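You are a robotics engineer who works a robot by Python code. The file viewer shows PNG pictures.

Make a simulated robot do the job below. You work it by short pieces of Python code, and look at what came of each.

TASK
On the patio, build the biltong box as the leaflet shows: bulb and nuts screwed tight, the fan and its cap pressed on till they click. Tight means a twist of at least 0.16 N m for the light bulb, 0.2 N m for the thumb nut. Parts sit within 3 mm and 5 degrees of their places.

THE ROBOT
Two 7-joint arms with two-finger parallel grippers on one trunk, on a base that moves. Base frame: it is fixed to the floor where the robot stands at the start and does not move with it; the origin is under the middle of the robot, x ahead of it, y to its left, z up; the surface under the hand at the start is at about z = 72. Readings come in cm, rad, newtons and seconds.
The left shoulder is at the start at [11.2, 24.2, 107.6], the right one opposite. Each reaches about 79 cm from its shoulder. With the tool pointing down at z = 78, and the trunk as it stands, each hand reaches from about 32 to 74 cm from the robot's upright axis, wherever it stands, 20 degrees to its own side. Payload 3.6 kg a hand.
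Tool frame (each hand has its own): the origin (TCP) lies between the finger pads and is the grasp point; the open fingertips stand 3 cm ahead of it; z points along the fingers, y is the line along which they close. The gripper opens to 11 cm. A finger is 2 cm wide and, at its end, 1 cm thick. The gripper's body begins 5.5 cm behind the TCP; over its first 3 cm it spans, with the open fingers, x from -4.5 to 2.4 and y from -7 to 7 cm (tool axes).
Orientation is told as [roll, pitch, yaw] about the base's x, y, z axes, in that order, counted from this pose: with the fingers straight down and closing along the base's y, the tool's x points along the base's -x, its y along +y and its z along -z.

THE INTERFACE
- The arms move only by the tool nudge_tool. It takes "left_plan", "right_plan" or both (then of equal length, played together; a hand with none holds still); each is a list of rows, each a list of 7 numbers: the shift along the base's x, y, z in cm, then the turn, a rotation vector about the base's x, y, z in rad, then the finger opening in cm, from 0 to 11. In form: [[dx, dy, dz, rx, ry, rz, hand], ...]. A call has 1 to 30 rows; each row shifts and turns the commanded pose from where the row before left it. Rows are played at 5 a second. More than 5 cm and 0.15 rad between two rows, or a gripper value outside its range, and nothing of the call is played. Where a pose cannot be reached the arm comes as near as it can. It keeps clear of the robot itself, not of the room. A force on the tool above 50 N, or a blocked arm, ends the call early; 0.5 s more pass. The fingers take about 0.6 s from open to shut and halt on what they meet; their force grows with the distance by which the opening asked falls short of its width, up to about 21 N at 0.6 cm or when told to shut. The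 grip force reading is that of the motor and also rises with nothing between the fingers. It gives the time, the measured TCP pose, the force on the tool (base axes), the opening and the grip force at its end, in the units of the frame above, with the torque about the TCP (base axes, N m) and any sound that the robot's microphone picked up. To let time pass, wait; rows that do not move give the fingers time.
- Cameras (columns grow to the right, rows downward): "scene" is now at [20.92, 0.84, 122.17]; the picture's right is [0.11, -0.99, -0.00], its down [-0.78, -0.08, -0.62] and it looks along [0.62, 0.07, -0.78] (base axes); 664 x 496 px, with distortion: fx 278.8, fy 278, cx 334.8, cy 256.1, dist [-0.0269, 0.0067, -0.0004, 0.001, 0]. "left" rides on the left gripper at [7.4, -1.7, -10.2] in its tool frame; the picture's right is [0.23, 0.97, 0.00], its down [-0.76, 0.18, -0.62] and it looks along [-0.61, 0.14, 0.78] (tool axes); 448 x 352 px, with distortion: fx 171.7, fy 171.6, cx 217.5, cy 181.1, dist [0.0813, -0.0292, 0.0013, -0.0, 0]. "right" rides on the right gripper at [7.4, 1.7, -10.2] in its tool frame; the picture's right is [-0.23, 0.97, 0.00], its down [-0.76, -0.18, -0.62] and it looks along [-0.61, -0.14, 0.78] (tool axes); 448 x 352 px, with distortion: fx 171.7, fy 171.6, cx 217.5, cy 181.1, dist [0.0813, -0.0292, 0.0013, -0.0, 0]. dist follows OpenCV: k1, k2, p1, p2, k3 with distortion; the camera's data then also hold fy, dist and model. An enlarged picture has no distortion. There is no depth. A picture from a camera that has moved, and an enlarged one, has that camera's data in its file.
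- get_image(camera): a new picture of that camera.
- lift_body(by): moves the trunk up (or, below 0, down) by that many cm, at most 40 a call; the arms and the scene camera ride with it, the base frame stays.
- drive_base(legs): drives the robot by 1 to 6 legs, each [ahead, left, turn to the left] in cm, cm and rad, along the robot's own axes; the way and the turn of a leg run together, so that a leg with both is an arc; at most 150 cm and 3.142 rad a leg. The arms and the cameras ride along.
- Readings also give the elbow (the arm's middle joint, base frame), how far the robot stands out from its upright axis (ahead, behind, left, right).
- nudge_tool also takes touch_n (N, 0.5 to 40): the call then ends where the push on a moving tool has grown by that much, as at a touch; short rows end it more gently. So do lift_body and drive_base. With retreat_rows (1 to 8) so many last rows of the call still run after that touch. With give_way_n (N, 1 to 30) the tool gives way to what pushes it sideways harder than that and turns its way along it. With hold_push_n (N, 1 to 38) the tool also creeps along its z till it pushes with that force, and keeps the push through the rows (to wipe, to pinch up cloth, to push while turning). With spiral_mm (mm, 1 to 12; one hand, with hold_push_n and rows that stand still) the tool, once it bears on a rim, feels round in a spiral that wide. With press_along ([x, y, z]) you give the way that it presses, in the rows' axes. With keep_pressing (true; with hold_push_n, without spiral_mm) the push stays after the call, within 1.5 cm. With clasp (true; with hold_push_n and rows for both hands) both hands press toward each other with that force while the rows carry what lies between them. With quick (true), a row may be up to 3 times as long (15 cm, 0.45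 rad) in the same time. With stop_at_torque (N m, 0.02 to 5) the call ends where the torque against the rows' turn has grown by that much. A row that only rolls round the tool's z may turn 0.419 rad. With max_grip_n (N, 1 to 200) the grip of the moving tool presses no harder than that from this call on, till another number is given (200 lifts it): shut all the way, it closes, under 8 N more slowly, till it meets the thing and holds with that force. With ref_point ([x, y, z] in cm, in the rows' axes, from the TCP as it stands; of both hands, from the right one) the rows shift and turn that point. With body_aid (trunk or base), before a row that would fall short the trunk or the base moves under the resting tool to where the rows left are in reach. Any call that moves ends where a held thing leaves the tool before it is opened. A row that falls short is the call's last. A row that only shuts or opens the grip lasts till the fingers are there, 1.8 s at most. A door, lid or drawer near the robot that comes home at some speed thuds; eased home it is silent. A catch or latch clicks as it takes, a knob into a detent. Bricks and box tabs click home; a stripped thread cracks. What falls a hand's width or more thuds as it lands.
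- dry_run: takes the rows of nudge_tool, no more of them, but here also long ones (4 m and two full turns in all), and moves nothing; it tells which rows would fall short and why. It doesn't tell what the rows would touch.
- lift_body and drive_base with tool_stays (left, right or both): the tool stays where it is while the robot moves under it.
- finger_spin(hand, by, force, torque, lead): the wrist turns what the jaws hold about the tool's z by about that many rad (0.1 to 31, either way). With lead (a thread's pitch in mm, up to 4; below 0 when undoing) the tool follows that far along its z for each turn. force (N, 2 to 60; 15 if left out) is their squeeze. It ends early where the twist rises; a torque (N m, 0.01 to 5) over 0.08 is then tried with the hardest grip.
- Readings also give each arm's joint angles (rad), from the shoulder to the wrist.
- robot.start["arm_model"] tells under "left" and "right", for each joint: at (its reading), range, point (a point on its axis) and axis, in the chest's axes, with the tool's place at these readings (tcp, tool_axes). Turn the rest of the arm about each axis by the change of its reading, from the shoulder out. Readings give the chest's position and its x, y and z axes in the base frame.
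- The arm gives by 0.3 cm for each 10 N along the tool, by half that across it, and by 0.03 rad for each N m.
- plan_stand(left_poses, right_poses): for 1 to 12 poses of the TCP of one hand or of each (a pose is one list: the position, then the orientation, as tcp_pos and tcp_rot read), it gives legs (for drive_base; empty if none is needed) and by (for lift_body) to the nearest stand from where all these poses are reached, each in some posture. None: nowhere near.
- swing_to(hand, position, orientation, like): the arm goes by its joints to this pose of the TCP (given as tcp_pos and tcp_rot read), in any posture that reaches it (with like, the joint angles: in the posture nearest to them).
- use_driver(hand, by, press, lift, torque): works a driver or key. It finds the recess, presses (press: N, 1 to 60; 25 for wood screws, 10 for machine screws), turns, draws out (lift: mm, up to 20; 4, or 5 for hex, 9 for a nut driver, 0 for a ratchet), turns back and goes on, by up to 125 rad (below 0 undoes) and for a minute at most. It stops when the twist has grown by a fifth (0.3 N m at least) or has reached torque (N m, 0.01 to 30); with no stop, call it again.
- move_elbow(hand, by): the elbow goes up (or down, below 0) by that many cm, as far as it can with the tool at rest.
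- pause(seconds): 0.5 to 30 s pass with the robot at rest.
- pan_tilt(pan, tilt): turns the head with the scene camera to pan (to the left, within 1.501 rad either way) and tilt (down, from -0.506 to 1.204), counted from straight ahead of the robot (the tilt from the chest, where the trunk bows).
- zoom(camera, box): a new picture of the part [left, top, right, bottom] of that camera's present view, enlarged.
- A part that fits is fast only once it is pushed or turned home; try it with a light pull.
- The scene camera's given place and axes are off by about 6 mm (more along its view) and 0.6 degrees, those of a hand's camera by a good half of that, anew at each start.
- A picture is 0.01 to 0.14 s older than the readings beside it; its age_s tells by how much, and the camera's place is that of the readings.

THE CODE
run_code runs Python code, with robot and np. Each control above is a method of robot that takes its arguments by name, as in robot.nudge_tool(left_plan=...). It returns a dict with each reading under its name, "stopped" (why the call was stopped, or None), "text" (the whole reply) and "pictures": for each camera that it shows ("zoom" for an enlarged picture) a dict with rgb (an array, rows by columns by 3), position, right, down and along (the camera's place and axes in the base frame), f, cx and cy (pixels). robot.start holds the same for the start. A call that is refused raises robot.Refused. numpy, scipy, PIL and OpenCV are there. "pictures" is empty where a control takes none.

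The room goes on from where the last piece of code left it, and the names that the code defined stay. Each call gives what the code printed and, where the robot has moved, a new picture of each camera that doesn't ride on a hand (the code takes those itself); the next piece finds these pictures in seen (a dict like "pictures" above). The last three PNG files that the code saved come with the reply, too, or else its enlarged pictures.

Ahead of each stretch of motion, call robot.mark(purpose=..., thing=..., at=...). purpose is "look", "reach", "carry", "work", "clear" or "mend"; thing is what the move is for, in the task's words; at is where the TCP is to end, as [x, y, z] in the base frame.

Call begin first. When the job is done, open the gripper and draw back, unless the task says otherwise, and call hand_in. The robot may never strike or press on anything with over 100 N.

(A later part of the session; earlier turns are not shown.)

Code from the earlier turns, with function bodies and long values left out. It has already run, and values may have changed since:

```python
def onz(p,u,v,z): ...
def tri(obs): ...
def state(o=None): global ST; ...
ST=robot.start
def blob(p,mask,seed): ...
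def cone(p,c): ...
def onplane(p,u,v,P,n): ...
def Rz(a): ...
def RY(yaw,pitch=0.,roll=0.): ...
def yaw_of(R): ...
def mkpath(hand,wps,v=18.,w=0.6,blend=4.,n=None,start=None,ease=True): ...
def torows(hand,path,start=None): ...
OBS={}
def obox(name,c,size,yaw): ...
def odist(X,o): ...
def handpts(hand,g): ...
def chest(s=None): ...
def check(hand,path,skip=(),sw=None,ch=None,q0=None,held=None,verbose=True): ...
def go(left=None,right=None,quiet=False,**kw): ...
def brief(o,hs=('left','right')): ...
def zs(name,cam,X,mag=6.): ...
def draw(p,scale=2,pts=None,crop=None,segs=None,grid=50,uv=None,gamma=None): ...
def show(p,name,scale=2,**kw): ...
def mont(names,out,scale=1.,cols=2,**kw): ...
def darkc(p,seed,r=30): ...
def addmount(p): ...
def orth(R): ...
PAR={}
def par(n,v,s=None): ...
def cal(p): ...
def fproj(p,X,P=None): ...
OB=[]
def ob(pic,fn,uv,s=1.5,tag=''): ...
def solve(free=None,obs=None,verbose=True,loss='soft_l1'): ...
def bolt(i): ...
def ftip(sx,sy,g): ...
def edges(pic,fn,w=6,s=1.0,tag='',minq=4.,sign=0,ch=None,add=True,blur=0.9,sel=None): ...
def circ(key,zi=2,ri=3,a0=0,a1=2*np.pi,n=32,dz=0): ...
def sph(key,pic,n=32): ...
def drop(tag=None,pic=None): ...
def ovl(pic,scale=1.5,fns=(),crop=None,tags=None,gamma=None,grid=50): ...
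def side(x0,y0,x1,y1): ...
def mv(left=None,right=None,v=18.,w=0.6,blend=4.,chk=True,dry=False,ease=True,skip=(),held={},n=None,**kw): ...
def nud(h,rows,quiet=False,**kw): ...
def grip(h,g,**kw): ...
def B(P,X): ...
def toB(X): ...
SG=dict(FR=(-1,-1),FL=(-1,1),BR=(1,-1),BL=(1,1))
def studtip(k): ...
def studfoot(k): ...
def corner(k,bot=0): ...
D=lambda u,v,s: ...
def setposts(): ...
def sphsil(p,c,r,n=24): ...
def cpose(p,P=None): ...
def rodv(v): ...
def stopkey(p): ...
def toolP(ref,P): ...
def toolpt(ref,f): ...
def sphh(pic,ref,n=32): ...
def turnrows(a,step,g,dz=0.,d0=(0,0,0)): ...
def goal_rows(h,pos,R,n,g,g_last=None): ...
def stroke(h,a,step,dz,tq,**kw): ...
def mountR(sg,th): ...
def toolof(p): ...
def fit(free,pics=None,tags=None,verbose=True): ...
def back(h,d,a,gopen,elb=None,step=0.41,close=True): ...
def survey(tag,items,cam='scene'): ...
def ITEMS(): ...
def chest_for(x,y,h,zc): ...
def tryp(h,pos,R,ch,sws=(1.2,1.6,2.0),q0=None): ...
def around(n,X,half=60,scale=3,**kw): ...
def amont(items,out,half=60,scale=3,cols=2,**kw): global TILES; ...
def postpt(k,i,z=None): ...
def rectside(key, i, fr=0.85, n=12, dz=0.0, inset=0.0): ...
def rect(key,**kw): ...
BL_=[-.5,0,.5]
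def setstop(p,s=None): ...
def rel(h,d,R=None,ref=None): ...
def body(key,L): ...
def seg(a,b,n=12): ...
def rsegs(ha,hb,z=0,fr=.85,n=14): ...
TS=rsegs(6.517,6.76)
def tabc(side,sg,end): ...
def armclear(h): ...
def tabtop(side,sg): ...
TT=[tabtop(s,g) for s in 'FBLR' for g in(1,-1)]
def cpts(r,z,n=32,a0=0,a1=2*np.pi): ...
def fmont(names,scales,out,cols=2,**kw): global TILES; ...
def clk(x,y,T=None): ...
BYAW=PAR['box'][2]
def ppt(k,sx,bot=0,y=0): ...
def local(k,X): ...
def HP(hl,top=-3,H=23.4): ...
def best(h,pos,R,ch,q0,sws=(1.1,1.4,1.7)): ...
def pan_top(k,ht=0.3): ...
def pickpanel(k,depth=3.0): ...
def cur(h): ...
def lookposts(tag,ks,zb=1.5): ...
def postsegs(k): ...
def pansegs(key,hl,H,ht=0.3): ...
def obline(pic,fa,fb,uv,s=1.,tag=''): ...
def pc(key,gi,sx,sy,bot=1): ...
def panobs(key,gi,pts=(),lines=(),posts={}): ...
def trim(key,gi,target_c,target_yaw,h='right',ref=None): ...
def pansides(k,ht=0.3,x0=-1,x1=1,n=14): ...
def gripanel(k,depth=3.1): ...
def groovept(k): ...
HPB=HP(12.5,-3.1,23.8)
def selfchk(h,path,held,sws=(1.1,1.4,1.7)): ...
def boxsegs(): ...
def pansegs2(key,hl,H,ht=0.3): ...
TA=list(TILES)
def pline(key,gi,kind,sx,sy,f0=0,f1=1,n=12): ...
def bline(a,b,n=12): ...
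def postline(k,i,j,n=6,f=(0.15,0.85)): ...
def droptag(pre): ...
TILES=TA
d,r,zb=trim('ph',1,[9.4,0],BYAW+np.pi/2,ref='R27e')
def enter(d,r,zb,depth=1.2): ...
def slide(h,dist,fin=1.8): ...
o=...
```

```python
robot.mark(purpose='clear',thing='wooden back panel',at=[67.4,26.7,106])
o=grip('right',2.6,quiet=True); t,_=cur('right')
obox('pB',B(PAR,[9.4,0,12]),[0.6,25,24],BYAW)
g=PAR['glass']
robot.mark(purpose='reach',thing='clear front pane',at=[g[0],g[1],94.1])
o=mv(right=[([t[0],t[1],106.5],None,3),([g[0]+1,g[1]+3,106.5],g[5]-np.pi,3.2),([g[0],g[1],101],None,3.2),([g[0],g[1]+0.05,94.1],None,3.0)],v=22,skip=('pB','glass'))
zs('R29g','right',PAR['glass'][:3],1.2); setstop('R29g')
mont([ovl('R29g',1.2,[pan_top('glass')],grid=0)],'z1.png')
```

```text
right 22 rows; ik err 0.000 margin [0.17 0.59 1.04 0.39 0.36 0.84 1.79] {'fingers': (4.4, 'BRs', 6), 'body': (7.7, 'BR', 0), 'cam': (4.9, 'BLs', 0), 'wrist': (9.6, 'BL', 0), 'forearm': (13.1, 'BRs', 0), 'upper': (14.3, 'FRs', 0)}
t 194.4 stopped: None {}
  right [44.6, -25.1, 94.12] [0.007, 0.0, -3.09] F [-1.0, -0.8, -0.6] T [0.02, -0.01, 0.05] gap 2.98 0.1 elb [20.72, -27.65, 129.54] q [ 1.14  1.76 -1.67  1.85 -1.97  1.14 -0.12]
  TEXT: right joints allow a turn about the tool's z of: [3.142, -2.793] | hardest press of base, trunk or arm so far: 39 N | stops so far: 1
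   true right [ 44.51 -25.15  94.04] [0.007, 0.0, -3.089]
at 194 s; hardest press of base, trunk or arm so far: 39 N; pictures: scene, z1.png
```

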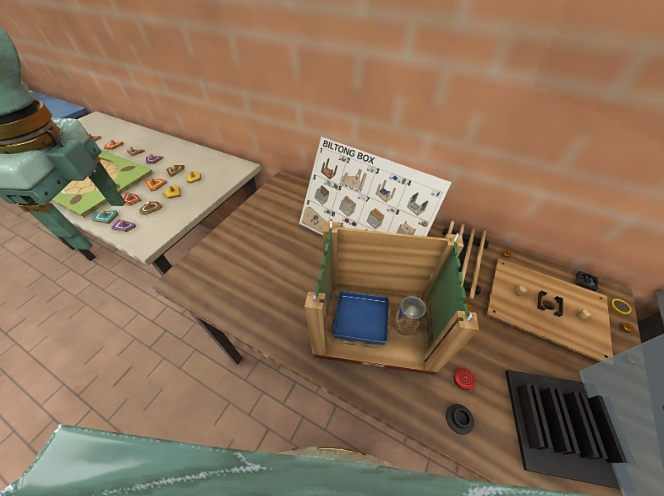

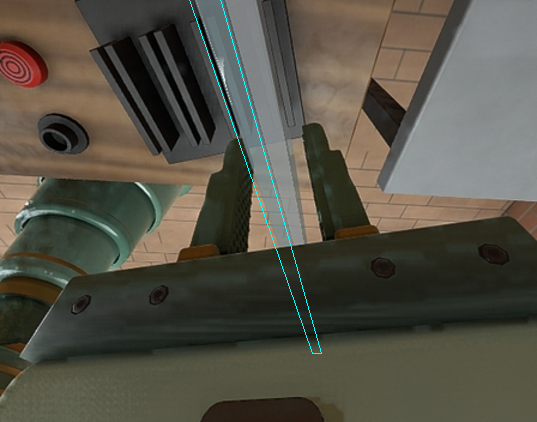

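```python
o=grip('right',0,max_grip_n=200); OBS.pop('glass'); t,R=cur('right'); off=local('glass',t); print(off)
L=B(PAR,[-9.4,0,0])
robot.mark(purpose='carry',thing='clear front pane',at=[L[0],L[1],95.5])
wr=[([t[0],t[1],100],None,None),([t[0]+6,t[1]+3,122],None,None),([53,3,125.5],-2.3,None),([L[0],L[1],125],BYAW-np.pi/2,None),([L[0],L[1],121.6],None,None)]
o=mv(right=wr,held={'right':HPB},v=18)
t,R=cur('right'); par('ph',[*(t+R@[off[0],0,off[2]]),0,0,yaw_of(R)+np.pi],[.3,.3,.2,.01,.01,.003]); par('pH',[23.7,23.7],[.15,.1])
N=[n for n in lookposts('30',['FL','FR']) if n[0]=='S']
zs('R30e','right',B(PAR,[-8.8,4,22]),2.6); setstop('R30e'); zs('S30top','scene',B(PAR,[-9.4,0,42]),1.3); setstop('S30top')
TA=list(amont([(n,studfoot(n[-2:])(PAR)+[0,0,1.5],dict(segs=postsegs(n[-2:])+pansegs('ph',12.5,23.7))) for n in N],'z1.png',115,2.3,2))
TB_=fmont(['R30e','S30top'],[1.6,1.1],'z2.png',segs=[B(PAR,[[-11,15,0],[-11,-15,0]])]+pansegs2('ph',12.5,23.7))
```

```text
t 195.0 stopped: None {}
  right [44.46, -25.11, 94.05] [0.001, 0.006, -3.088] F [-1.3, -0.4, 0.1] T [0.09, 0.07, 0.01] gap 0.57 20.7 elb [20.82, -27.63, 129.53] q [ 1.14  1.77 -1.67  1.85 -1.96  1.13 -0.12]
  TEXT: right joints allow a turn about the tool's z of: [3.142, -2.793] | hardest press of base, trunk or arm so far: 39 N | stops so far: 1
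[ 0.   -0.02 -3.18]
right 26 rows; ik err 0.229 margin [0.29 0.   0.95 0.48 0.91 1.16 2.34] {'fingers': (21.4, 'FRs', 19), 'body': (27.6, 'FRs', 25), 'cam': (29.4, 'FLs', 25), 'wrist': (30.4, 'FRs', 25), 'forearm': (33.6, 'FR', 0), 'upper': (34.8, 'FRs', 24), 'held': (0.6, 'FLs', 25)}
t 200.6 stopped: None {}
  right [48.72, 25.27, 121.86] [0.002, -0.009, -1.488] F [-0.6, -0.1, -5.6] T [0.01, 0.0, 0.03] gap 0.57 20.8 elb [49.95, -2.5, 132.76] q [ 1.77  0.41 -1.29  1.96 -2.2   2.33 -0.79]
  TEXT: right joints allow a turn about the tool's z of: [4.189, -2.269] | hardest press of base, trunk or arm so far: 39 N | stops so far: 1
   true right [ 48.71  25.23 121.85] [0.003, -0.009, -1.488]
at 201 s; hardest press of base, trunk or arm so far: 39 N; pictures: scene, z1.png, z2.png
```

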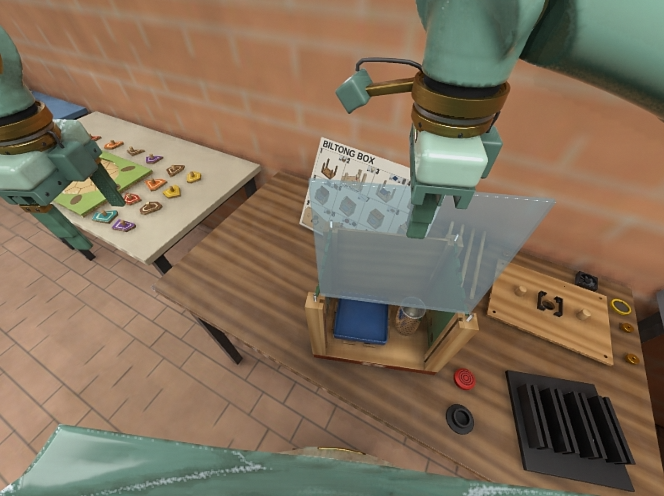

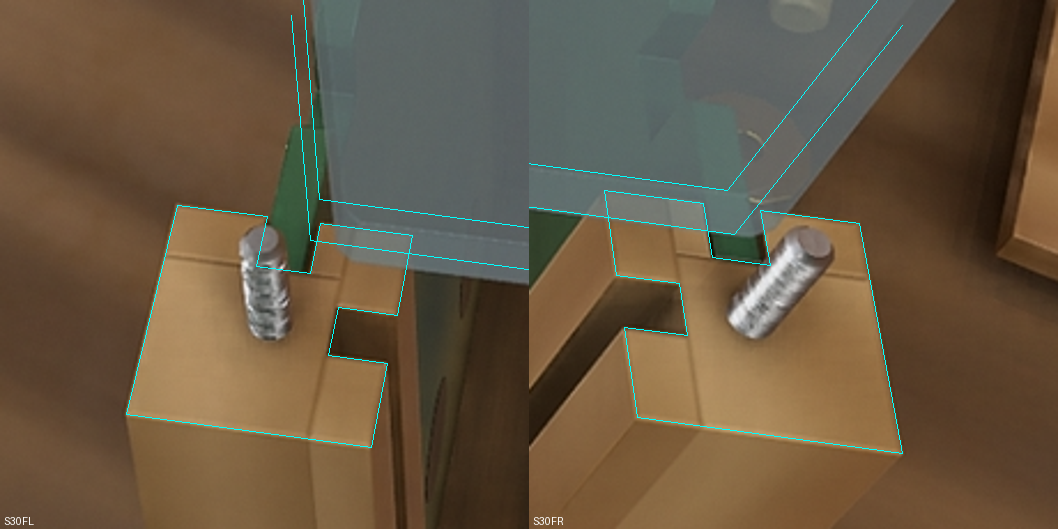

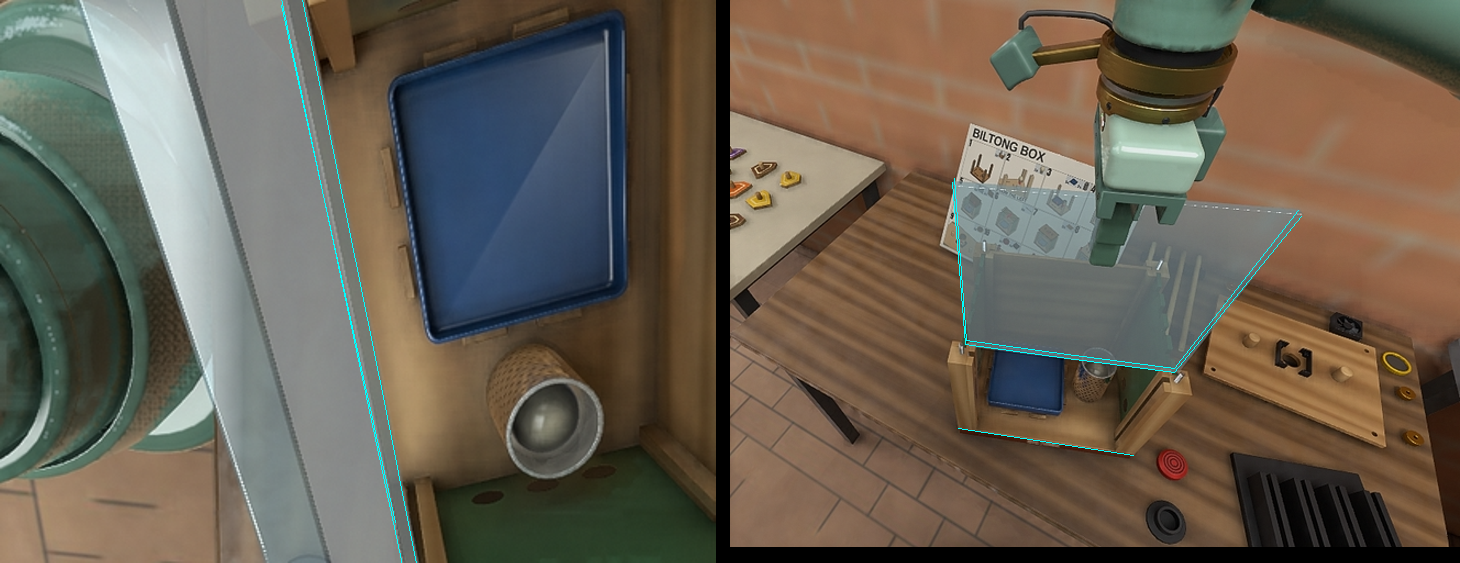

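```python
droptag('phx'); TILES=TA
for kind,sx,sy,xys in [('v',1,1,[(307,5),(327,215)]),('v',-1,1,[(952,3),(785,210)]),('b',0,1,[(420,269),(525,282),(532,206),(740,235)])]:
    for xy in xys:
        n,uv=clk(*xy)
        if kind=='v': obline(n,pc('ph',1,sx,sy),pc('ph',1,sx,sy,0),uv,1.,'phx')
        else: obline(n,pc('ph',1,1,sy),pc('ph',1,-1,sy),uv,1.,'phx')
def tabedge(side,sg,o,n=7):
    def fn(P):
        ta,tb,b0,h,w,e0,e1=P['tab']; e=np.linspace(e0+.3,e1-.3,n)*sg; z=h+0*e
        return B(P,{'F':np.c_[-ta+o*w+0*e,b0+e,z],'B':np.c_[ta+o*w+0*e,b0+e,z],'L':np.c_[e,b0+tb+o*w+0*e,z],'R':np.c_[e,b0-tb+o*w+0*e,z]}[side])
    return fn
for it in range(3):
    for n,k in (('S30FL','FL'),('S30FR','FR')):
        for i,j in ((1,2),(1,8),(7,8),(5,6)): edges(n,postline(k,i,j),w=2.5,tag='phxp%d%d'%(i,j),minq=5)
    edges('R30e',pline('ph',1,'b',0,-1,0.12,0.85,20),w=4,tag='phxb',minq=3,ch=[-.5,0,.5])
    for sg in (1,-1): edges('R30e',tabedge('F',sg,-1),w=3,tag='phxtab%d'%sg,minq=2)
    edges('S30top',pline('ph',1,'v',1,1,0.5,0.95),w=3,tag='phxl'); edges('S30top',pline('ph',1,'v',-1,1,0.3,0.95),w=4,tag='phxr'); edges('S30top',pline('ph',1,'t',0,-1,0.05,0.35),w=3,tag='phxt',ch=[-.5,0,.5])
    fit(['ph','pH',setstop('R30e'),setstop('S30top')],tags='phx',verbose=it==2)
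for sx in (1,-1): print('corner',sx,toB(pc('ph',1,sx,0)(PAR)))
print(toB(PAR['ph'][:3]),toB(toolP('R30e',PAR)[0]))
d,r,zb=trim('ph',1,[-9.4,0],BYAW+np.pi/2,ref='R30e'); print(d,r.tolist(),zb)
mont([ovl('R30e',1.6,[pline('ph',1,'b',0,-1)]+TT,grid=0,crop=[140,0,320,352])],'z1.png')
```

```text
ph [48.631, 25.309, 125.012, -0.002, 0.016, 1.654] +- [0.071, 0.051, 0.057, 0.003, 0.002, 0.002]
pH [23.7, 23.789] +- [0.15, 0.079]
e_scene_12_15_72_12_3 [0.022, -0.027, -0.007, -0.0, -0.0, 0.0] +- [0.035, 0.042, 0.026, 0.001, 0.001, 0.001]
e_right_97_50_244_-30 [-0.216, -0.009, 0.017, 0.0, -0.008, -0.0] +- [0.084, 0.12, 0.101, 0.002, 0.002, 0.002]
cost 24.2 n 137 bad []
corner 1 [-9.29 12.43 26.27]
corner -1 [ -9.42 -12.58  26.68]
[-9.4   0.31 50.26] [-9.56  0.2  47.1 ]
[ 0.02 -0.26  0.  ] [0.015915677363437814, 0.0036039366318058688, 0.005288523471669748] 26.474516229154787
at 201 s; hardest press of base, trunk or arm so far: 39 N; pictures: z1.png
```

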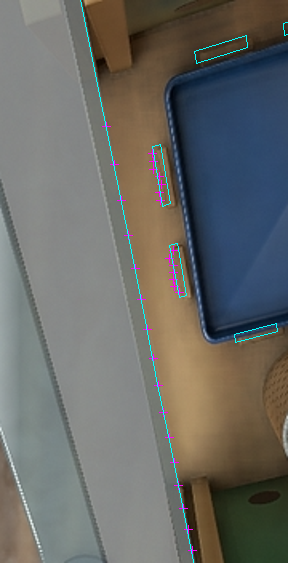

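```python
droptag('phxtab'); droptag('th'); setstop('S17tray')
par('trayh',[*B(PAR,[0,4.04,2.05]),0,0,BYAW],[.3,.3,.1,.002,.002,.03])
for it in range(2):
    for i in (0,1,3): edges('S17tray',body('trayh',TS[i]),w=5,tag='th%d'%i,ch=BL_)
    fit(['trayh'],tags='th',verbose=False)
print('tray',toB(PAR['trayh'][:3]),PAR['trayh'][5]-BYAW)
k=setstop('R30e'); PAR[k][:]=0
for it in range(3):
    for i in (1,2,3): edges('R30e',body('trayh',TS[i]),w=4,tag='phxtr%d'%i,ch=BL_)
    edges('R30e',pline('ph',1,'b',0,-1,0.12,0.85,20),w=4,tag='phxb',minq=3,ch=[-.5,0,.5])
    fit(['ph','pH',k,setstop('S30top')],tags='phx',verbose=it==2)
for sx in (1,-1): print('corner',sx,toB(pc('ph',1,sx,0)(PAR)))
print(toB(PAR['ph'][:3]),toB(toolP('R30e',PAR)[0]))
d,r,zb=trim('ph',1,[-9.4,0],BYAW+np.pi/2,ref='R30e'); print(d,r.tolist(),zb)
```

```text
tray [0.15 4.04 2.05] -0.003740105902064944
ph [48.634, 25.294, 125.02, -0.001, 0.015, 1.654] +- [0.069, 0.05, 0.055, 0.003, 0.002, 0.002]
pH [23.7, 23.74] +- [0.15, 0.07]
e_scene_12_15_72_12_3 [0.017, -0.028, -0.003, -0.0, -0.0, 0.0] +- [0.035, 0.042, 0.026, 0.001, 0.001, 0.001]
e_right_97_50_244_-30 [-0.136, 0.081, 0.041, 0.001, -0.001, -0.0] +- [0.059, 0.084, 0.092, 0.002, 0.002, 0.002]
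cost 11.2 n 165 bad []
corner 1 [-9.33 12.44 26.34]
corner -1 [ -9.45 -12.57  26.72]
[-9.4   0.3  50.27] [-9.47  0.28 47.13]
[ 0.02 -0.25  0.  ] [0.0151883478420471, 0.0018938460443606079, 0.00458030549001746] 26.530545437398615
at 201 s; hardest press of base, trunk or arm so far: 39 N; pictures: none, as the robot has not moved
```

```python
o=enter(d,r,zb)
if not o['stopped']:
    zt=toB(cur('right')[0])[2]; o=slide('right',zt-20.7-1.3); print(toB(cur('right')[0]))
else:
    N=[n for n in lookposts('31',['FL','FR'],0) if n[0]=='S']; amont([(n,B(PAR,[-9.4,12.5*SG[n[-2:]][1],24])) for n in N],'z1.png',55,4.2,2)
```

```text
t 202.7 stopped: stopped in row 7 (right hand): the force on the tool changed by as much as was asked; the commanded pose now lies on the row's line, as far along as the tool got {}
  right [48.83, 24.92, 119.33] [-0.002, 0.008, -1.484] F [0.4, -0.3, -3.5] T [0.03, -0.01, -0.02] gap 0.57 20.8 elb [50.02, -3.49, 130.73] q [ 1.7   0.44 -1.3   2.   -2.22  2.27 -0.76]
  TEXT: right joints allow a turn about the tool's z of: [4.189, -2.443] | hardest press of base, trunk or arm so far: 39 N | stops so far: 1 | stopped in row 7 (right hand): the force on the tool changed by as much as was asked; the commanded pose now lies on the row's line, as far along as the tool got
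[-9.3  -0.14 44.49]
at 203 s; hardest press of base, trunk or arm so far: 39 N; pictures: scene, z1.png
```

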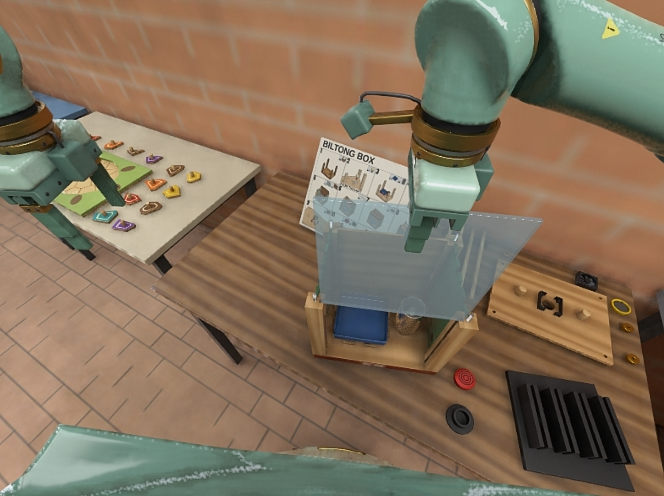

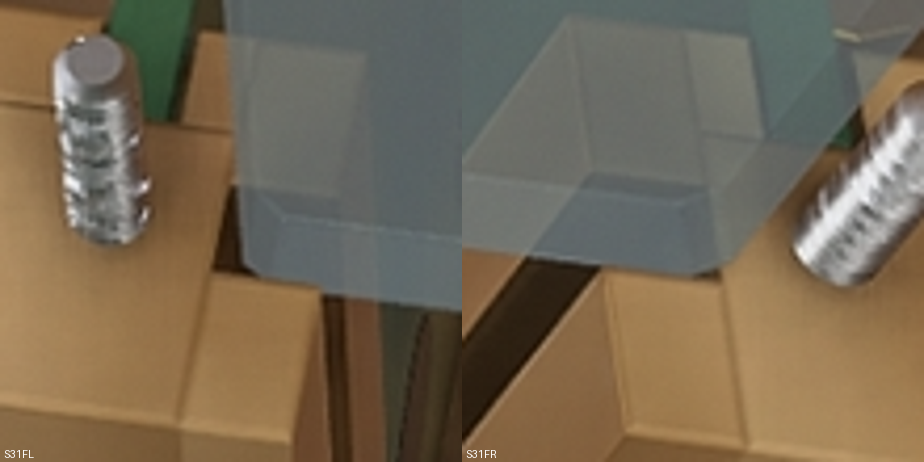

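```python
d=Rz(BYAW)@[0.01,0.13,0]
o=nud('right',[[d[0],d[1],0.06,0,0,0,0],[0,0,0,0,0,0,0]]+[[0,0,-0.25,0,0,0,0]]*5,touch_n=3); print(toB(cur('right')[0]))
if not o['stopped']:
    zt=toB(cur('right')[0])[2]; o=slide('right',zt-20.65-1.3); print(toB(cur('right')[0]))
else:
    N=[n for n in lookposts('31',['FL','FR'],0) if n[0]=='S']; amont([(n,B(PAR,[-9.4,12.5*SG[n[-2:]][1],24])) for n in N],'z1.png',55,4.2,2)
```

```text
t 204.5 stopped: None {}
  right [48.75, 25.05, 117.97] [-0.004, 0.008, -1.484] F [-0.4, -0.6, -3.8] T [0.02, 0.06, -0.05] gap 0.57 21.5 elb [49.97, -3.49, 130.01] q [ 1.68  0.44 -1.32  2.   -2.23  2.25 -0.75]
  TEXT: right joints allow a turn about the tool's z of: [4.189, -2.443] | hardest press of base, trunk or arm so far: 39 N | stops so far: 1
[-9.28 -0.01 43.26]
t 207.8 stopped: None {}
  right [48.75, 24.97, 96.73] [0.0, 0.008, -1.484] F [-3.6, -0.5, -3.2] T [-0.04, -0.03, -0.09] gap 0.57 20.5 elb [47.88, -3.98, 117.06] q [ 1.25  0.46 -1.56  1.96 -2.56  1.88 -0.63]
  TEXT: right joints allow a turn about the tool's z of: [3.84, -2.793] | hardest press of base, trunk or arm so far: 39 N | stops so far: 1
t 209.6 stopped: stopped in row 6 (right hand): the force on the tool changed by as much as was asked; the commanded pose now lies on the row's line, as far along as the tool got {}
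  right [48.8, 25.09, 95.51] [-0.002, 0.01, -1.484] F [-1.2, 1.2, -1.7] T [-0.27, 0.0, 0.04] gap 0.57 21.1 elb [47.68, -3.96, 116.75] q [ 1.23  0.46 -1.57  1.94 -2.57  1.85 -0.62]
  TEXT: right joints allow a turn about the tool's z of: [3.84, -2.793] | hardest press of base, trunk or arm so far: 39 N | stops so far: 1 | stopped in row 6 (right hand): the force on the tool changed by as much as was asked; the commanded pose now lies on the row's line, as far along as the tool got
[-9.31  0.04 20.76]
at 210 s; hardest press of base, trunk or arm so far: 39 N; pictures: scene
```

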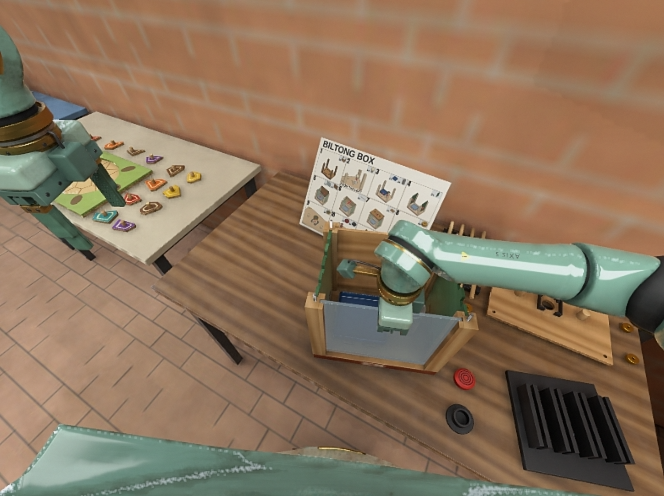

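```python
for n in ('R12rods','S11rods','R11rods','S12rods'): setstop(n)
T4=fmont(['R12rods','S11rods'],[1.9,1.35],'z1.png')
```

```text
at 210 s; hardest press of base, trunk or arm so far: 39 N; pictures: z1.png
```

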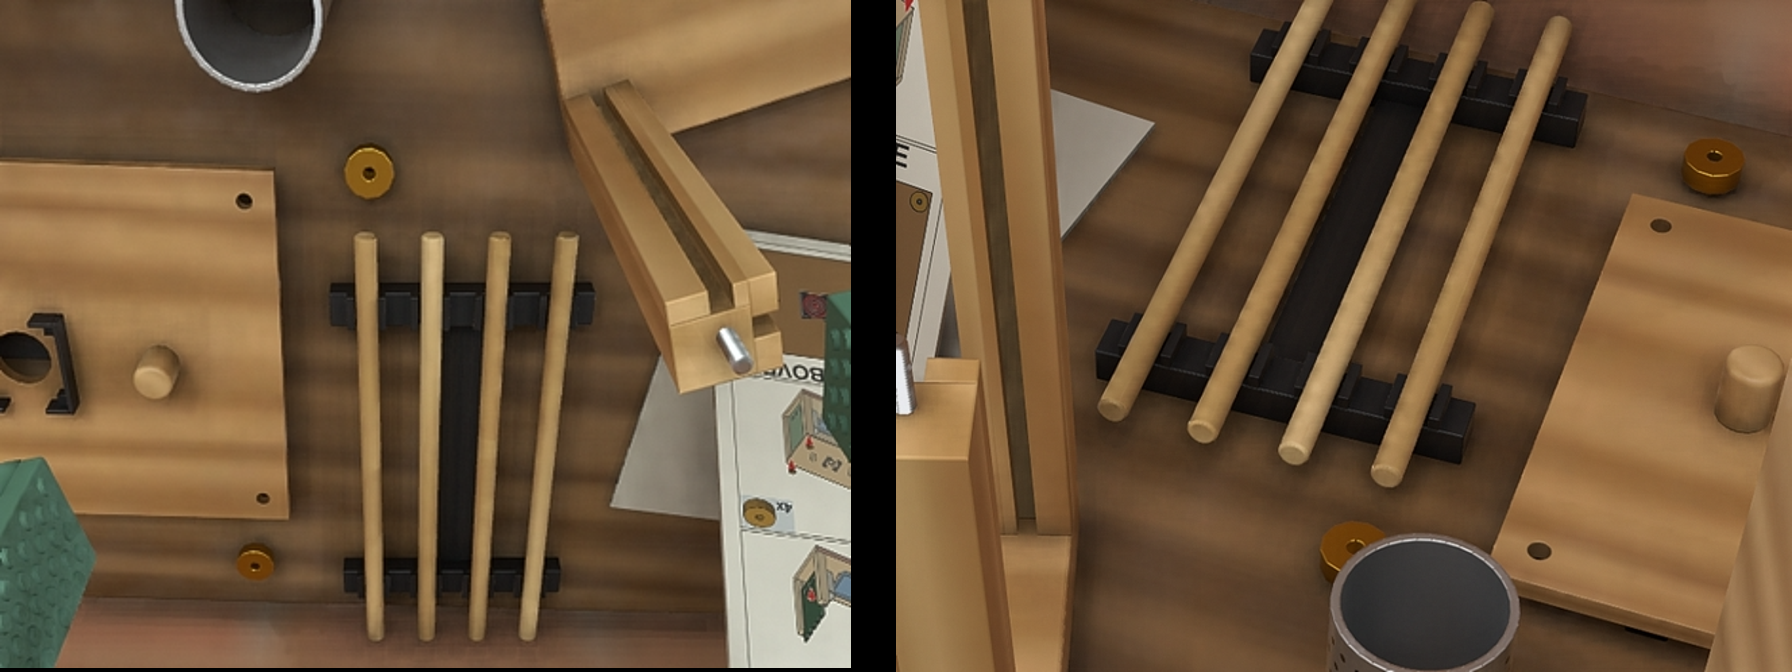

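```python
def tri2(*cl,T=None):
    o=[]
    for xy in cl: n,uv=clk(*xy,T); o.append((cal(n),*uv))
    return tri(o)
RN=[tri2(a,b) for a,b in (((366,237),(1386,475)),((432,237),(1293,453)),((499,237),(1202,431)),((567,236),(1112,410)))]; print(RN)
print('far',tri2((376,634),(1558,24)),tri2((427,635),(1479,10)))
zr=np.mean([r[0][2] for r in RN]); RODS=[]
for a,b in (((366,237),(376,634)),((432,237),(427,635)),((499,237),(477,635)),((567,236),(527,635))):
    A=onz(cal('R12rods'),*clk(*a)[1],zr); Bq=onz(cal('R12rods'),*clk(*b)[1],zr); d=Bq-A; RODS.append([*(A+Bq)/2,np.arctan2(d[1],d[0])]); print((A+Bq)/2,np.linalg.norm(d),np.arctan2(d[1],d[0]))
print('dia',np.linalg.norm(onz(cal('R12rods'),*clk(421,260)[1],zr)-onz(cal('R12rods'),*clk(444,260)[1],zr)))
for nm,a,b in (('nutA',(369,173),(1354,547)),('nutB',(255,565),(1714,157)),('holeFL',(244,201),(1539,551)),('holeBL',(263,498),(1660,226)),('knobL',(153,382),(1752,361))): print(nm,tri2(a,b))
T5=fmont(['R11rackF','S11rackF'],[1.9,1.35],'z1.png')
```

```text
[(array([72.05,  0.56, 73.96]), [0.05, 0.05]), (array([72.79,  4.06, 73.98]), [0.01, 0.01]), (array([73.56,  7.58, 73.98]), [0.0, 0.0]), (array([74.29, 11.14, 73.98]), [0.02, 0.02])]
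far (array([99.92, -5.43, 74.33]), [0.06, 0.06]) (array([101.09,  -1.92,  73.98]), [0.03, 0.03])
[86.11 -2.41 73.98] 28.802966071506464 -0.2118204928124803
[86.93  1.09 73.98] 28.900668179057888 -0.20794943599028032
[87.7   4.6  73.98] 28.900663404482724 -0.20835290700151596
[88.45  8.13 73.98] 28.95467536787046 -0.2104271118311108
dia 1.2524922491828068
nutA (array([69.04,  1.47, 73.22]), [0.01, 0.01])
nutB (array([ 92.98, -12.36,  73.08]), [0.05, 0.05])
holeFL (array([68.76, -5.19, 74.13]), [0.03, 0.03])
holeBL (array([87.09, -9.83, 74.07]), [0.02, 0.02])
knobL (array([ 76.38, -12.58,  77.04]), [0.04, 0.04])
at 210 s; hardest press of base, trunk or arm so far: 39 N; pictures: z1.png
```

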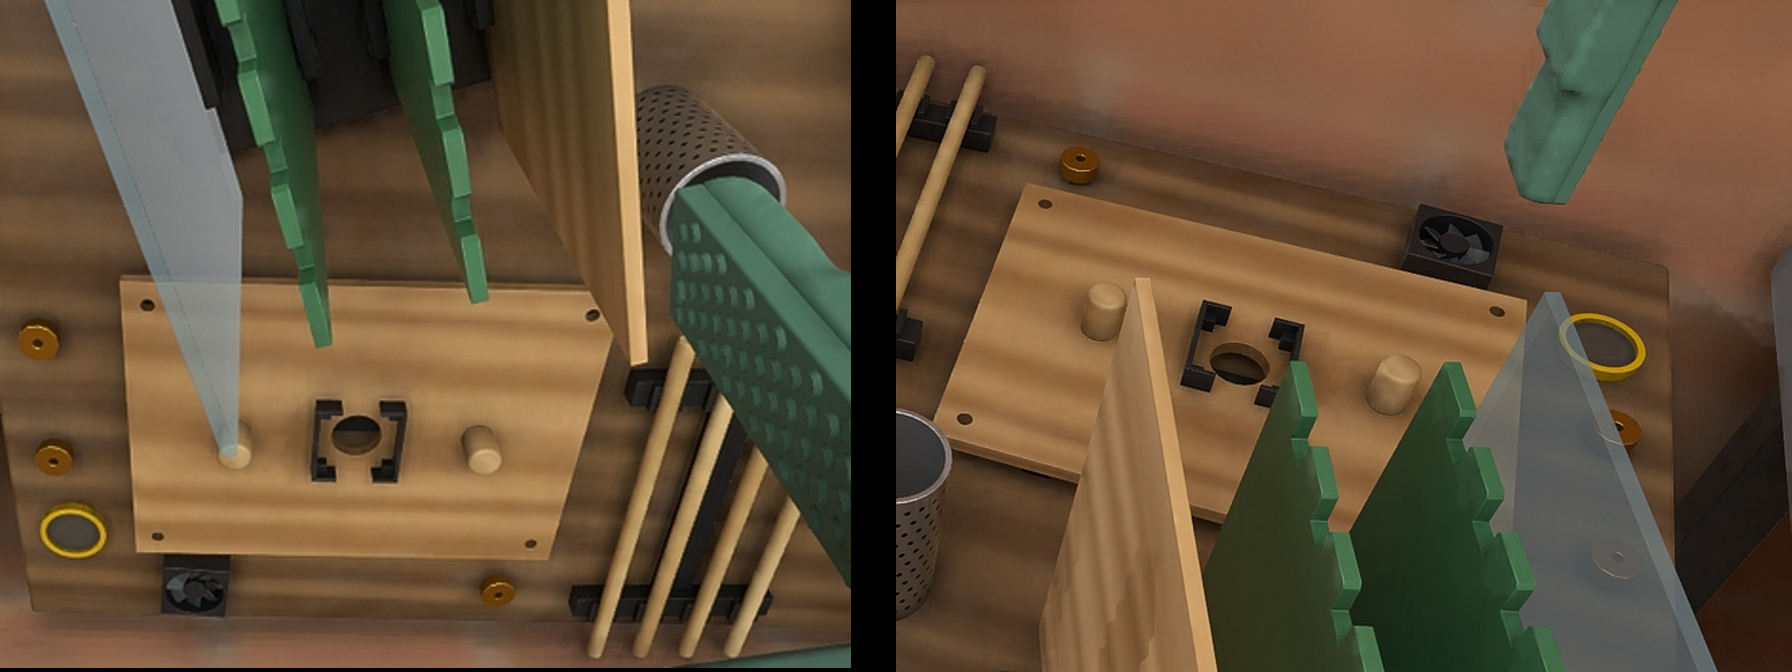

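```python
for nm,a,b in (('nutC',(38,342),(1617,557)),('nutD',(53,460),(1618,426)),('filter',(73,533),(1602,343)),('fan',(195,594),(1453,242)),('holeBR',(157,537),(1497,311)),('knobR',(235,456),(1397,371)),('hole',(356,434),(1239,363))): print(nm,tri2(a,b))
c=cal('R20'); A=np.linspace(0,2*np.pi,40)
show(c,'z1.png',2,grid=0,segs=[np.c_[12.02+r*np.cos(A),26.89+r*np.sin(A),z+0*A] for r,z in((27,15),(12,72))]+[[[28,-27,0],[28,-27,70]]])
print(onz(cal('S11'),408,448,0),onz(cal('S11'),416,452,0))
q0=np.array([1.6,0.6,-1.6,1.5,-2.2,1.6,-0.8])
POS=[([86,8.6,76],-0.21),([84,-2,76],-0.21),([53,25,101],-1.48),([74.6,-20.5,77.5],-0.25),([58,25.8,103.5],0.09),([93,-12.4,75.3],-1),([76,-42,75.3],-1),([82,-41,75.3],-1),([87,-35,76],-0.25),([47.5,38.4,103],-1),([66.2,40,103],-1),([49.8,11.7,103],-1),([69,1.5,75.3],-1),([49,2.9,75.5],-1)]
for x,y,hd,zc in [(14,4,0.7,110),(16,6,0.6,110),(16,6,0.75,110),(17,8,0.6,114),(18,6,0.6,114),(18,8,0.75,114),(18,6,0.7,118)]:
    ch=chest_for(x,y,hd,zc); r=[best('right',p,yw,ch,q0,(1.3,1.7)) for p,yw in POS]
    print((x,y,hd,zc),round(30.2-(x*.964-y*.267),1),np.array([a[0] for a in r]))
```

```text
nutC (array([ 63.16, -38.61,  73.9 ]), [0.04, 0.04])
nutD (array([ 72.14, -40.84,  74.02]), [0.06, 0.06])
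filter (array([ 79.6 , -42.19,  73.04]), [0.01, 0.01])
fan (array([ 87.67, -35.16,  73.  ]), [0.08, 0.08])
holeBR (array([ 80.28, -35.89,  74.28]), [0.03, 0.03])
knobR (array([ 72.81, -28.33,  76.3 ]), [0.02, 0.02])
hole (array([ 74.23, -20.49,  74.47]), [0.06, 0.06])
[ 26.66 -28.22   0.  ] [ 25.61 -31.36   0.  ]
(14, 4, 0.7, 110) 17.8 [ 0.6   0.55  0.52  0.34  0.69  0.44  0.32  0.21 -0.46  0.46  0.49  0.07  0.46 -0.16]
(16, 6, 0.6, 110) 16.4 [ 0.63  0.58  0.52  0.25  0.68  0.52  0.27  0.25 -0.41  0.34  0.38  0.07  0.43 -0.17]
(16, 6, 0.75, 110) 16.4 [ 0.67  0.57  0.37  0.27  0.52  0.65  0.22  0.13 -0.6   0.56  0.68 -0.07  0.34 -0.34]
(17, 8, 0.6, 114) 15.9 [ 0.61  0.55  0.44  0.33  0.59  0.35  0.28  0.13 -0.53  0.39  0.46 -0.03  0.44 -0.09]
(18, 6, 0.6, 114) 14.4 [ 0.67  0.62  0.5   0.42  0.64  0.48  0.38  0.29 -0.37  0.32  0.38  0.01  0.44 -0.05]
(18, 8, 0.75, 114) 15.0 [ 0.7   0.58  0.28  0.26  0.41  0.6   0.18 -0.03 -0.54  0.57  0.74 -0.22  0.36 -0.33]
(18, 6, 0.7, 118) 14.4 [ 0.65  0.61  0.43  0.39  0.56  0.32  0.31  0.16 -0.49  0.45  0.55 -0.09  0.38 -0.16]
at 210 s; hardest press of base, trunk or arm so far: 39 N; pictures: z1.png
```

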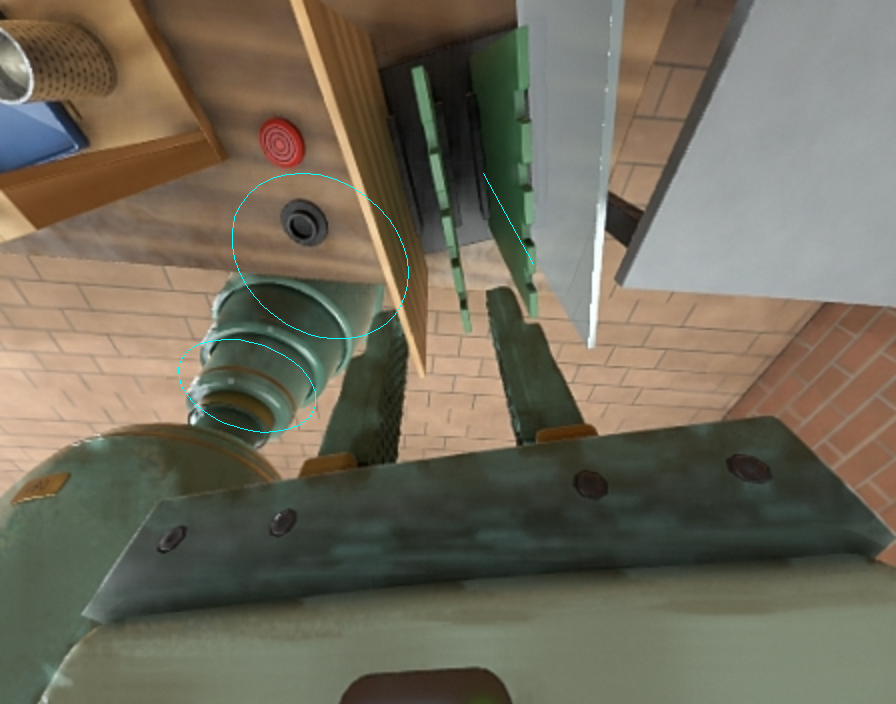

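```python
robot.mark(purpose='clear',thing='clear front pane',at=[52,20,108])
o=grip('right',2.6,quiet=True); t,_=cur('right')
obox('pF',B(PAR,[-9.4,0,12]),[0.6,25,24],BYAW)
o=mv(right=[([t[0],t[1],104],None,2.6),([54,18,109],-1.2,2.4)],v=18,skip=('pF',))
robot.mark(purpose='reach',thing='hanging rods',at=[86.1,-2.4,76.2])
x0,y0,h0=ST['robot x, y, heading']
def leg(x,y,h):
    x0,y0,h0=ST['robot x, y, heading']; dh=h-h0; d=Rz(-h0)[:2,:2]@[x-x0,y-y0]
    if abs(dh)>1e-3: d=np.linalg.solve(np.array([[np.sin(dh),-(1-np.cos(dh))],[1-np.cos(dh),np.sin(dh)]])/dh,d)
    return [float(d[0]),float(d[1]),float(dh)]
lg=leg(15.3,5,0.6); print(lg)
for s in np.linspace(0,1,6)[1:]:
    dh=lg[2]*s; p_=np.array([x0,y0])+Rz(h0)[:2,:2]@(np.array([[np.sin(dh),-(1-np.cos(dh))],[1-np.cos(dh),np.sin(dh)]])/lg[2])@lg[:2]; print(p_,round(30.2-(p_[0]*.964-p_[1]*.267),1))
```

```text
right 8 rows; ik err 0.000 margin [1.53 0.86 1.   0.48 0.3  0.71 1.75] {'fingers': (6.9, 'FRs', 6), 'body': (7.5, 'FR', 0), 'cam': (5.0, 'FLs', 0), 'wrist': (9.6, 'FR', 0), 'forearm': (10.1, 'FRs', 0), 'upper': (16.3, 'FRs', 0)}
t 212.3 stopped: None {}
  right [53.88, 18.03, 108.84] [-0.001, 0.003, -1.2] F [0.6, 0.5, -0.2] T [0.03, -0.03, 0.0] gap 2.37 0.1 elb [47.79, -10.28, 126.44] q [ 1.56  0.68 -1.49  2.01 -2.26  1.98 -1.14]
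  TEXT: right joints allow a turn about the tool's z of: [4.538, -1.92] | hardest press of base, trunk or arm so far: 39 N | stops so far: 1
   true right [ 53.93  17.96 108.84] [-0.0, 0.003, -1.2]
[-4.820692295296185, -21.807895993186897, 0.471]
[11.87 22.43] 24.7
[12.11 17.97] 23.3
[12.76 13.55] 21.5
[13.83  9.22] 19.3
[15.3  5. ] 16.8
at 212 s; hardest press of base, trunk or arm so far: 39 N; pictures: scene
```

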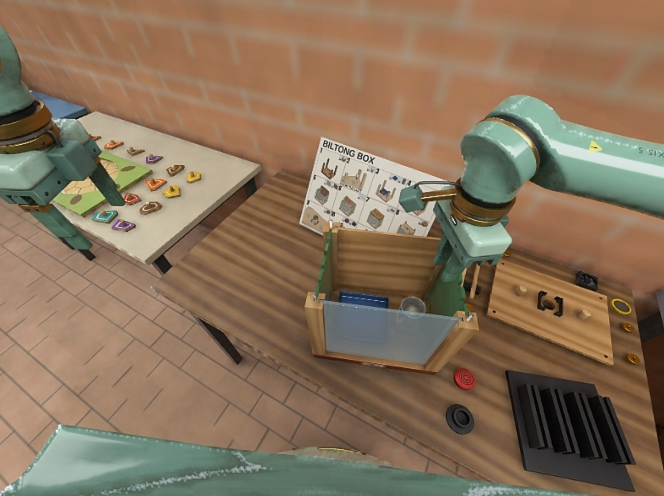

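```python
o=robot.drive_base(legs=[lg]); state(o); brief(o); print(o['robot x, y, heading'],o['chest position'],o['stands out'])
o=robot.pan_tilt(pan=-0.6,tilt=0.85); state(o)
r0=RODS[0]
pp=mv(right=[([r0[0],r0[1],106],r0[3],2.2)],dry=True)
```

```text
t 214.3 stopped: None {}
  left [25.03, 57.6, 116.89] [-0.001, 0.006, -0.918] F [-0.3, 0.0, -0.2] T [-0.03, -0.01, -0.01] gap 7.97 0.0 elb [-3.17, 57.43, 129.74] q [ 1.72  1.35 -1.39  2.04  2.5  -2.24 -0.  ]
  right [56.72, 15.87, 108.77] [-0.003, 0.0, -0.732] F [-0.2, -0.7, 0.4] T [-0.01, -0.02, -0.03] gap 2.37 0.1 elb [63.61, -12.48, 126.5] q [ 1.57  0.68 -1.49  2.   -2.26  1.98 -1.15]
  TEXT: hardest press of base, trunk or arm so far: 39 N | stops so far: 1
[15.06, 5.06, 0.6] [17.29, 6.64, 128.57] [46.7, 30.1, 60.8, 47.7]
right 13 rows; ik err 0.000 margin [1.4  1.1  1.08 0.51 0.58 0.88 0.19] {'fingers': (4.2, 'BRs', 4), 'body': (11.4, 'BRs', 5), 'cam': (14.7, 'BRs', 7), 'wrist': (14.8, 'BRs', 4), 'forearm': (21.2, 'BRs', 4), 'upper': (29.5, 'FRs', 0)}
every row is in reach
at 216 s; hardest press of base, trunk or arm so far: 39 N; pictures: scene
```

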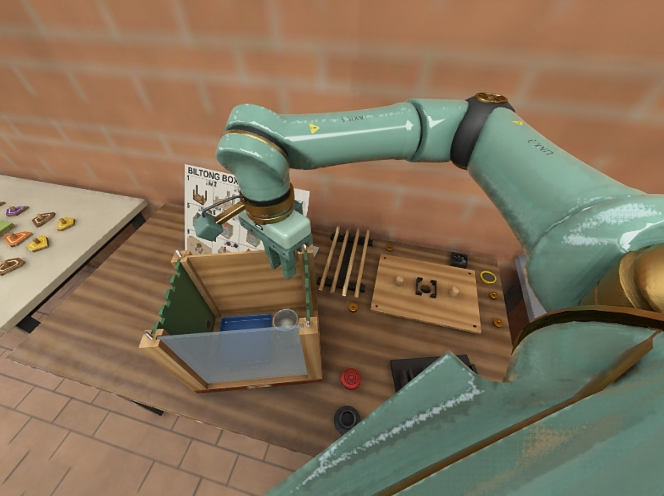

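```python
IT2=dict(lid=([74.6,-20.5,74],4.5),clip=([74.6,-20.5,74.5],6),far=([80,-39,73],6),nutC=([65,-39,73],6),nutB=([93,-12.4,73],6),nutA=([69,1.5,73],6),rods=([86,3,74],5),cap=([49,3,73],6),FL=(studfoot('FL')(PAR),6),FR=(studfoot('FR')(PAR),6),BL=(studfoot('BL')(PAR),6),BR=(studfoot('BR')(PAR),6),pL=(B(PAR,[0,13.4,23.5]),6),pR=(B(PAR,[0,-13.4,23.5]),6))
survey('S32',IT2); survey('R32',{k:(v[0],4) for k,v in IT2.items()},'right')
o=mv(right=[([70,9,109],-0.5,2.3),([r0[0],r0[1],103],r0[3],2.2)],v=22)
o=robot.lift_body(by=-15); state(o); brief(o); print(o['chest position'],o['head pan, tilt'])
zs('R33rods','right',[86.5,1,74],1.3); setstop('R33rods')
def rodsegs(r,L=14.5,rad=0.6):
    c=np.array(r[:3]); u=Rz(r[3])@[1,0,0]; v=Rz(r[3])@[0,1,0]; return [np.array([c-u*L+v*s,c+u*L+v*s]) for s in(rad,-rad)]
show(cal('R33rods'),'z1.png',1.5,grid=0,segs=[s for r in RODS for s in rodsegs(r)])
```

```text
right 11 rows; ik err 0.000 margin [1.4  1.1  1.08 0.52 0.58 0.88 0.22] {'fingers': (5.1, 'BRs', 3), 'body': (12.4, 'BRs', 4), 'cam': (13.9, 'BRs', 7), 'wrist': (15.7, 'BRs', 3), 'forearm': (22.0, 'BRs', 5), 'upper': (29.6, 'FRs', 0)}
t 218.7 stopped: None {}
  right [86.2, -2.46, 102.86] [0.004, 0.0, -0.208] F [-0.5, 0.2, -1.0] T [0.01, 0.0, 0.0] gap 2.29 0.1 elb [62.89, -18.94, 126.3] q [ 1.57  0.9  -1.68  1.03 -2.03  1.68 -2.72]
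  TEXT: right joints allow a turn about the tool's z of: [5.934, -0.175] | hardest press of base, trunk or arm so far: 39 N | stops so far: 1
   true right [ 86.22  -2.48 102.79] [0.004, 0.0, -0.208]
t 221.4 stopped: None {}
  left [24.96, 57.59, 102.02] [0.005, 0.005, -0.919] F [-0.5, 0.4, 0.1] T [-0.02, 0.05, -0.01] gap 7.97 0.1 elb [-3.0, 59.06, 112.82] q [ 1.56  1.46 -1.05  2.2   2.59 -2.32  0.1 ]
  right [86.22, -2.49, 88.05] [0.003, 0.0, -0.208] F [0.2, -1.1, 0.2] T [0.0, -0.01, 0.01] gap 2.29 0.1 elb [64.89, -21.73, 111.34] q [ 1.7   1.08 -1.66  1.33 -2.08  1.7  -2.61]
  TEXT: hardest press of base, trunk or arm so far: 39 N | stops so far: 1
[20.9, 9.1, 113.29] [-0.599, 0.85]
at 221 s; hardest press of base, trunk or arm so far: 39 N; pictures: scene, z1.png
```

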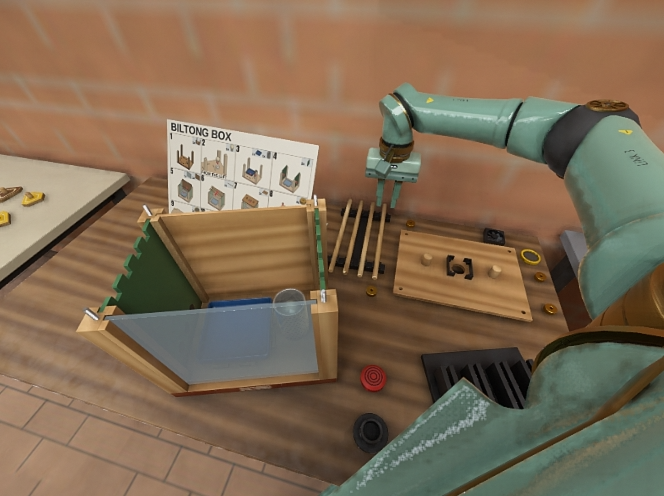

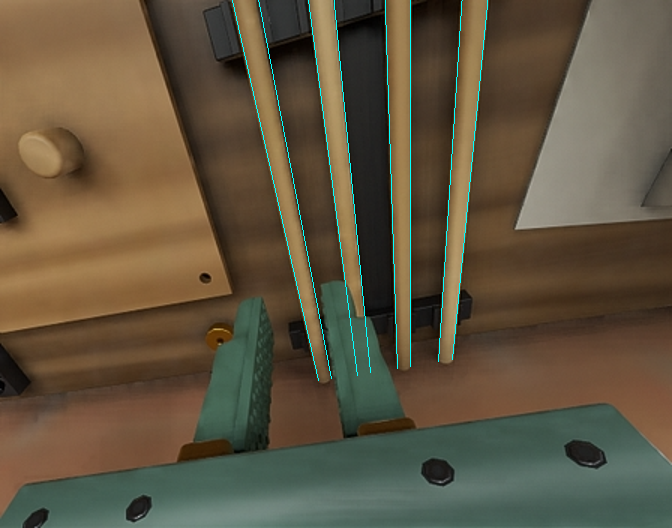

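```python
o=mv(right=[([r0[0],r0[1],80],r0[3],2.2),([r0[0],r0[1],76.2],r0[3],2.2)],v=12)
o=grip('right',0,max_grip_n=200)
zs('S34pL','scene',B(PAR,[0,13.4,23.3]),3.5); 
for n in ('S34pL','R32pR','S32pL'): setstop(n)
def notchprof(b,c=(-5.25,-1.75,1.75,5.25),w=0.7,d=1.3,top=23.8):
    P_=[[-8.5,b,top]]
    for a in c: P_+=[[a-w,b,top],[a-w,b,top-d],[a+w,b,top-d],[a+w,b,top]]
    return B(PAR,P_+[[8.5,b,top]])
mont([draw(cal('S34pL'),1.4,grid=0,segs=[notchprof(13.11)]),draw(cal('R32pR'),1.9,grid=0,segs=[notchprof(-13.11)])],'z1.png')
```

```text
right 8 rows; ik err 0.000 margin [1.28 1.36 0.92 1.1  0.75 1.17 0.39] {'fingers': (19.9, 'BR', 7), 'body': (17.4, 'BR', 0), 'cam': (11.3, 'BR', 7), 'wrist': (15.9, 'BR', 7), 'forearm': (16.6, 'BR', 7), 'upper': (20.0, 'FR', 7)}
t 223.4 stopped: None {}
  right [86.06, -2.47, 75.93] [-0.003, 0.004, -0.215] F [-0.2, 0.0, 0.4] T [0.01, 0.0, 0.02] gap 2.29 0.1 elb [65.12, -19.33, 106.05] q [ 1.43  0.96 -1.62  1.14 -2.01  1.4  -2.55]
  TEXT: right joints allow a turn about the tool's z of: [5.934, -0.349] | hardest press of base, trunk or arm so far: 39 N | stops so far: 1
   true right [85.99 -2.43 75.96] [-0.002, 0.004, -0.216]
t 223.9 stopped: None {}
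  right [86.16, -2.55, 76.06] [-0.003, 0.005, -0.215] F [-0.1, 0.1, 0.2] T [0.03, 0.02, 0.0] gap 1.06 20.7 elb [65.12, -19.33, 106.05] q [ 1.43  0.96 -1.63  1.14 -2.01  1.41 -2.55]
  TEXT: right joints allow a turn about the tool's z of: [5.934, -0.349] | hardest press of base, trunk or arm so far: 39 N | stops so far: 1
at 224 s; hardest press of base, trunk or arm so far: 39 N; pictures: scene, z1.png
```

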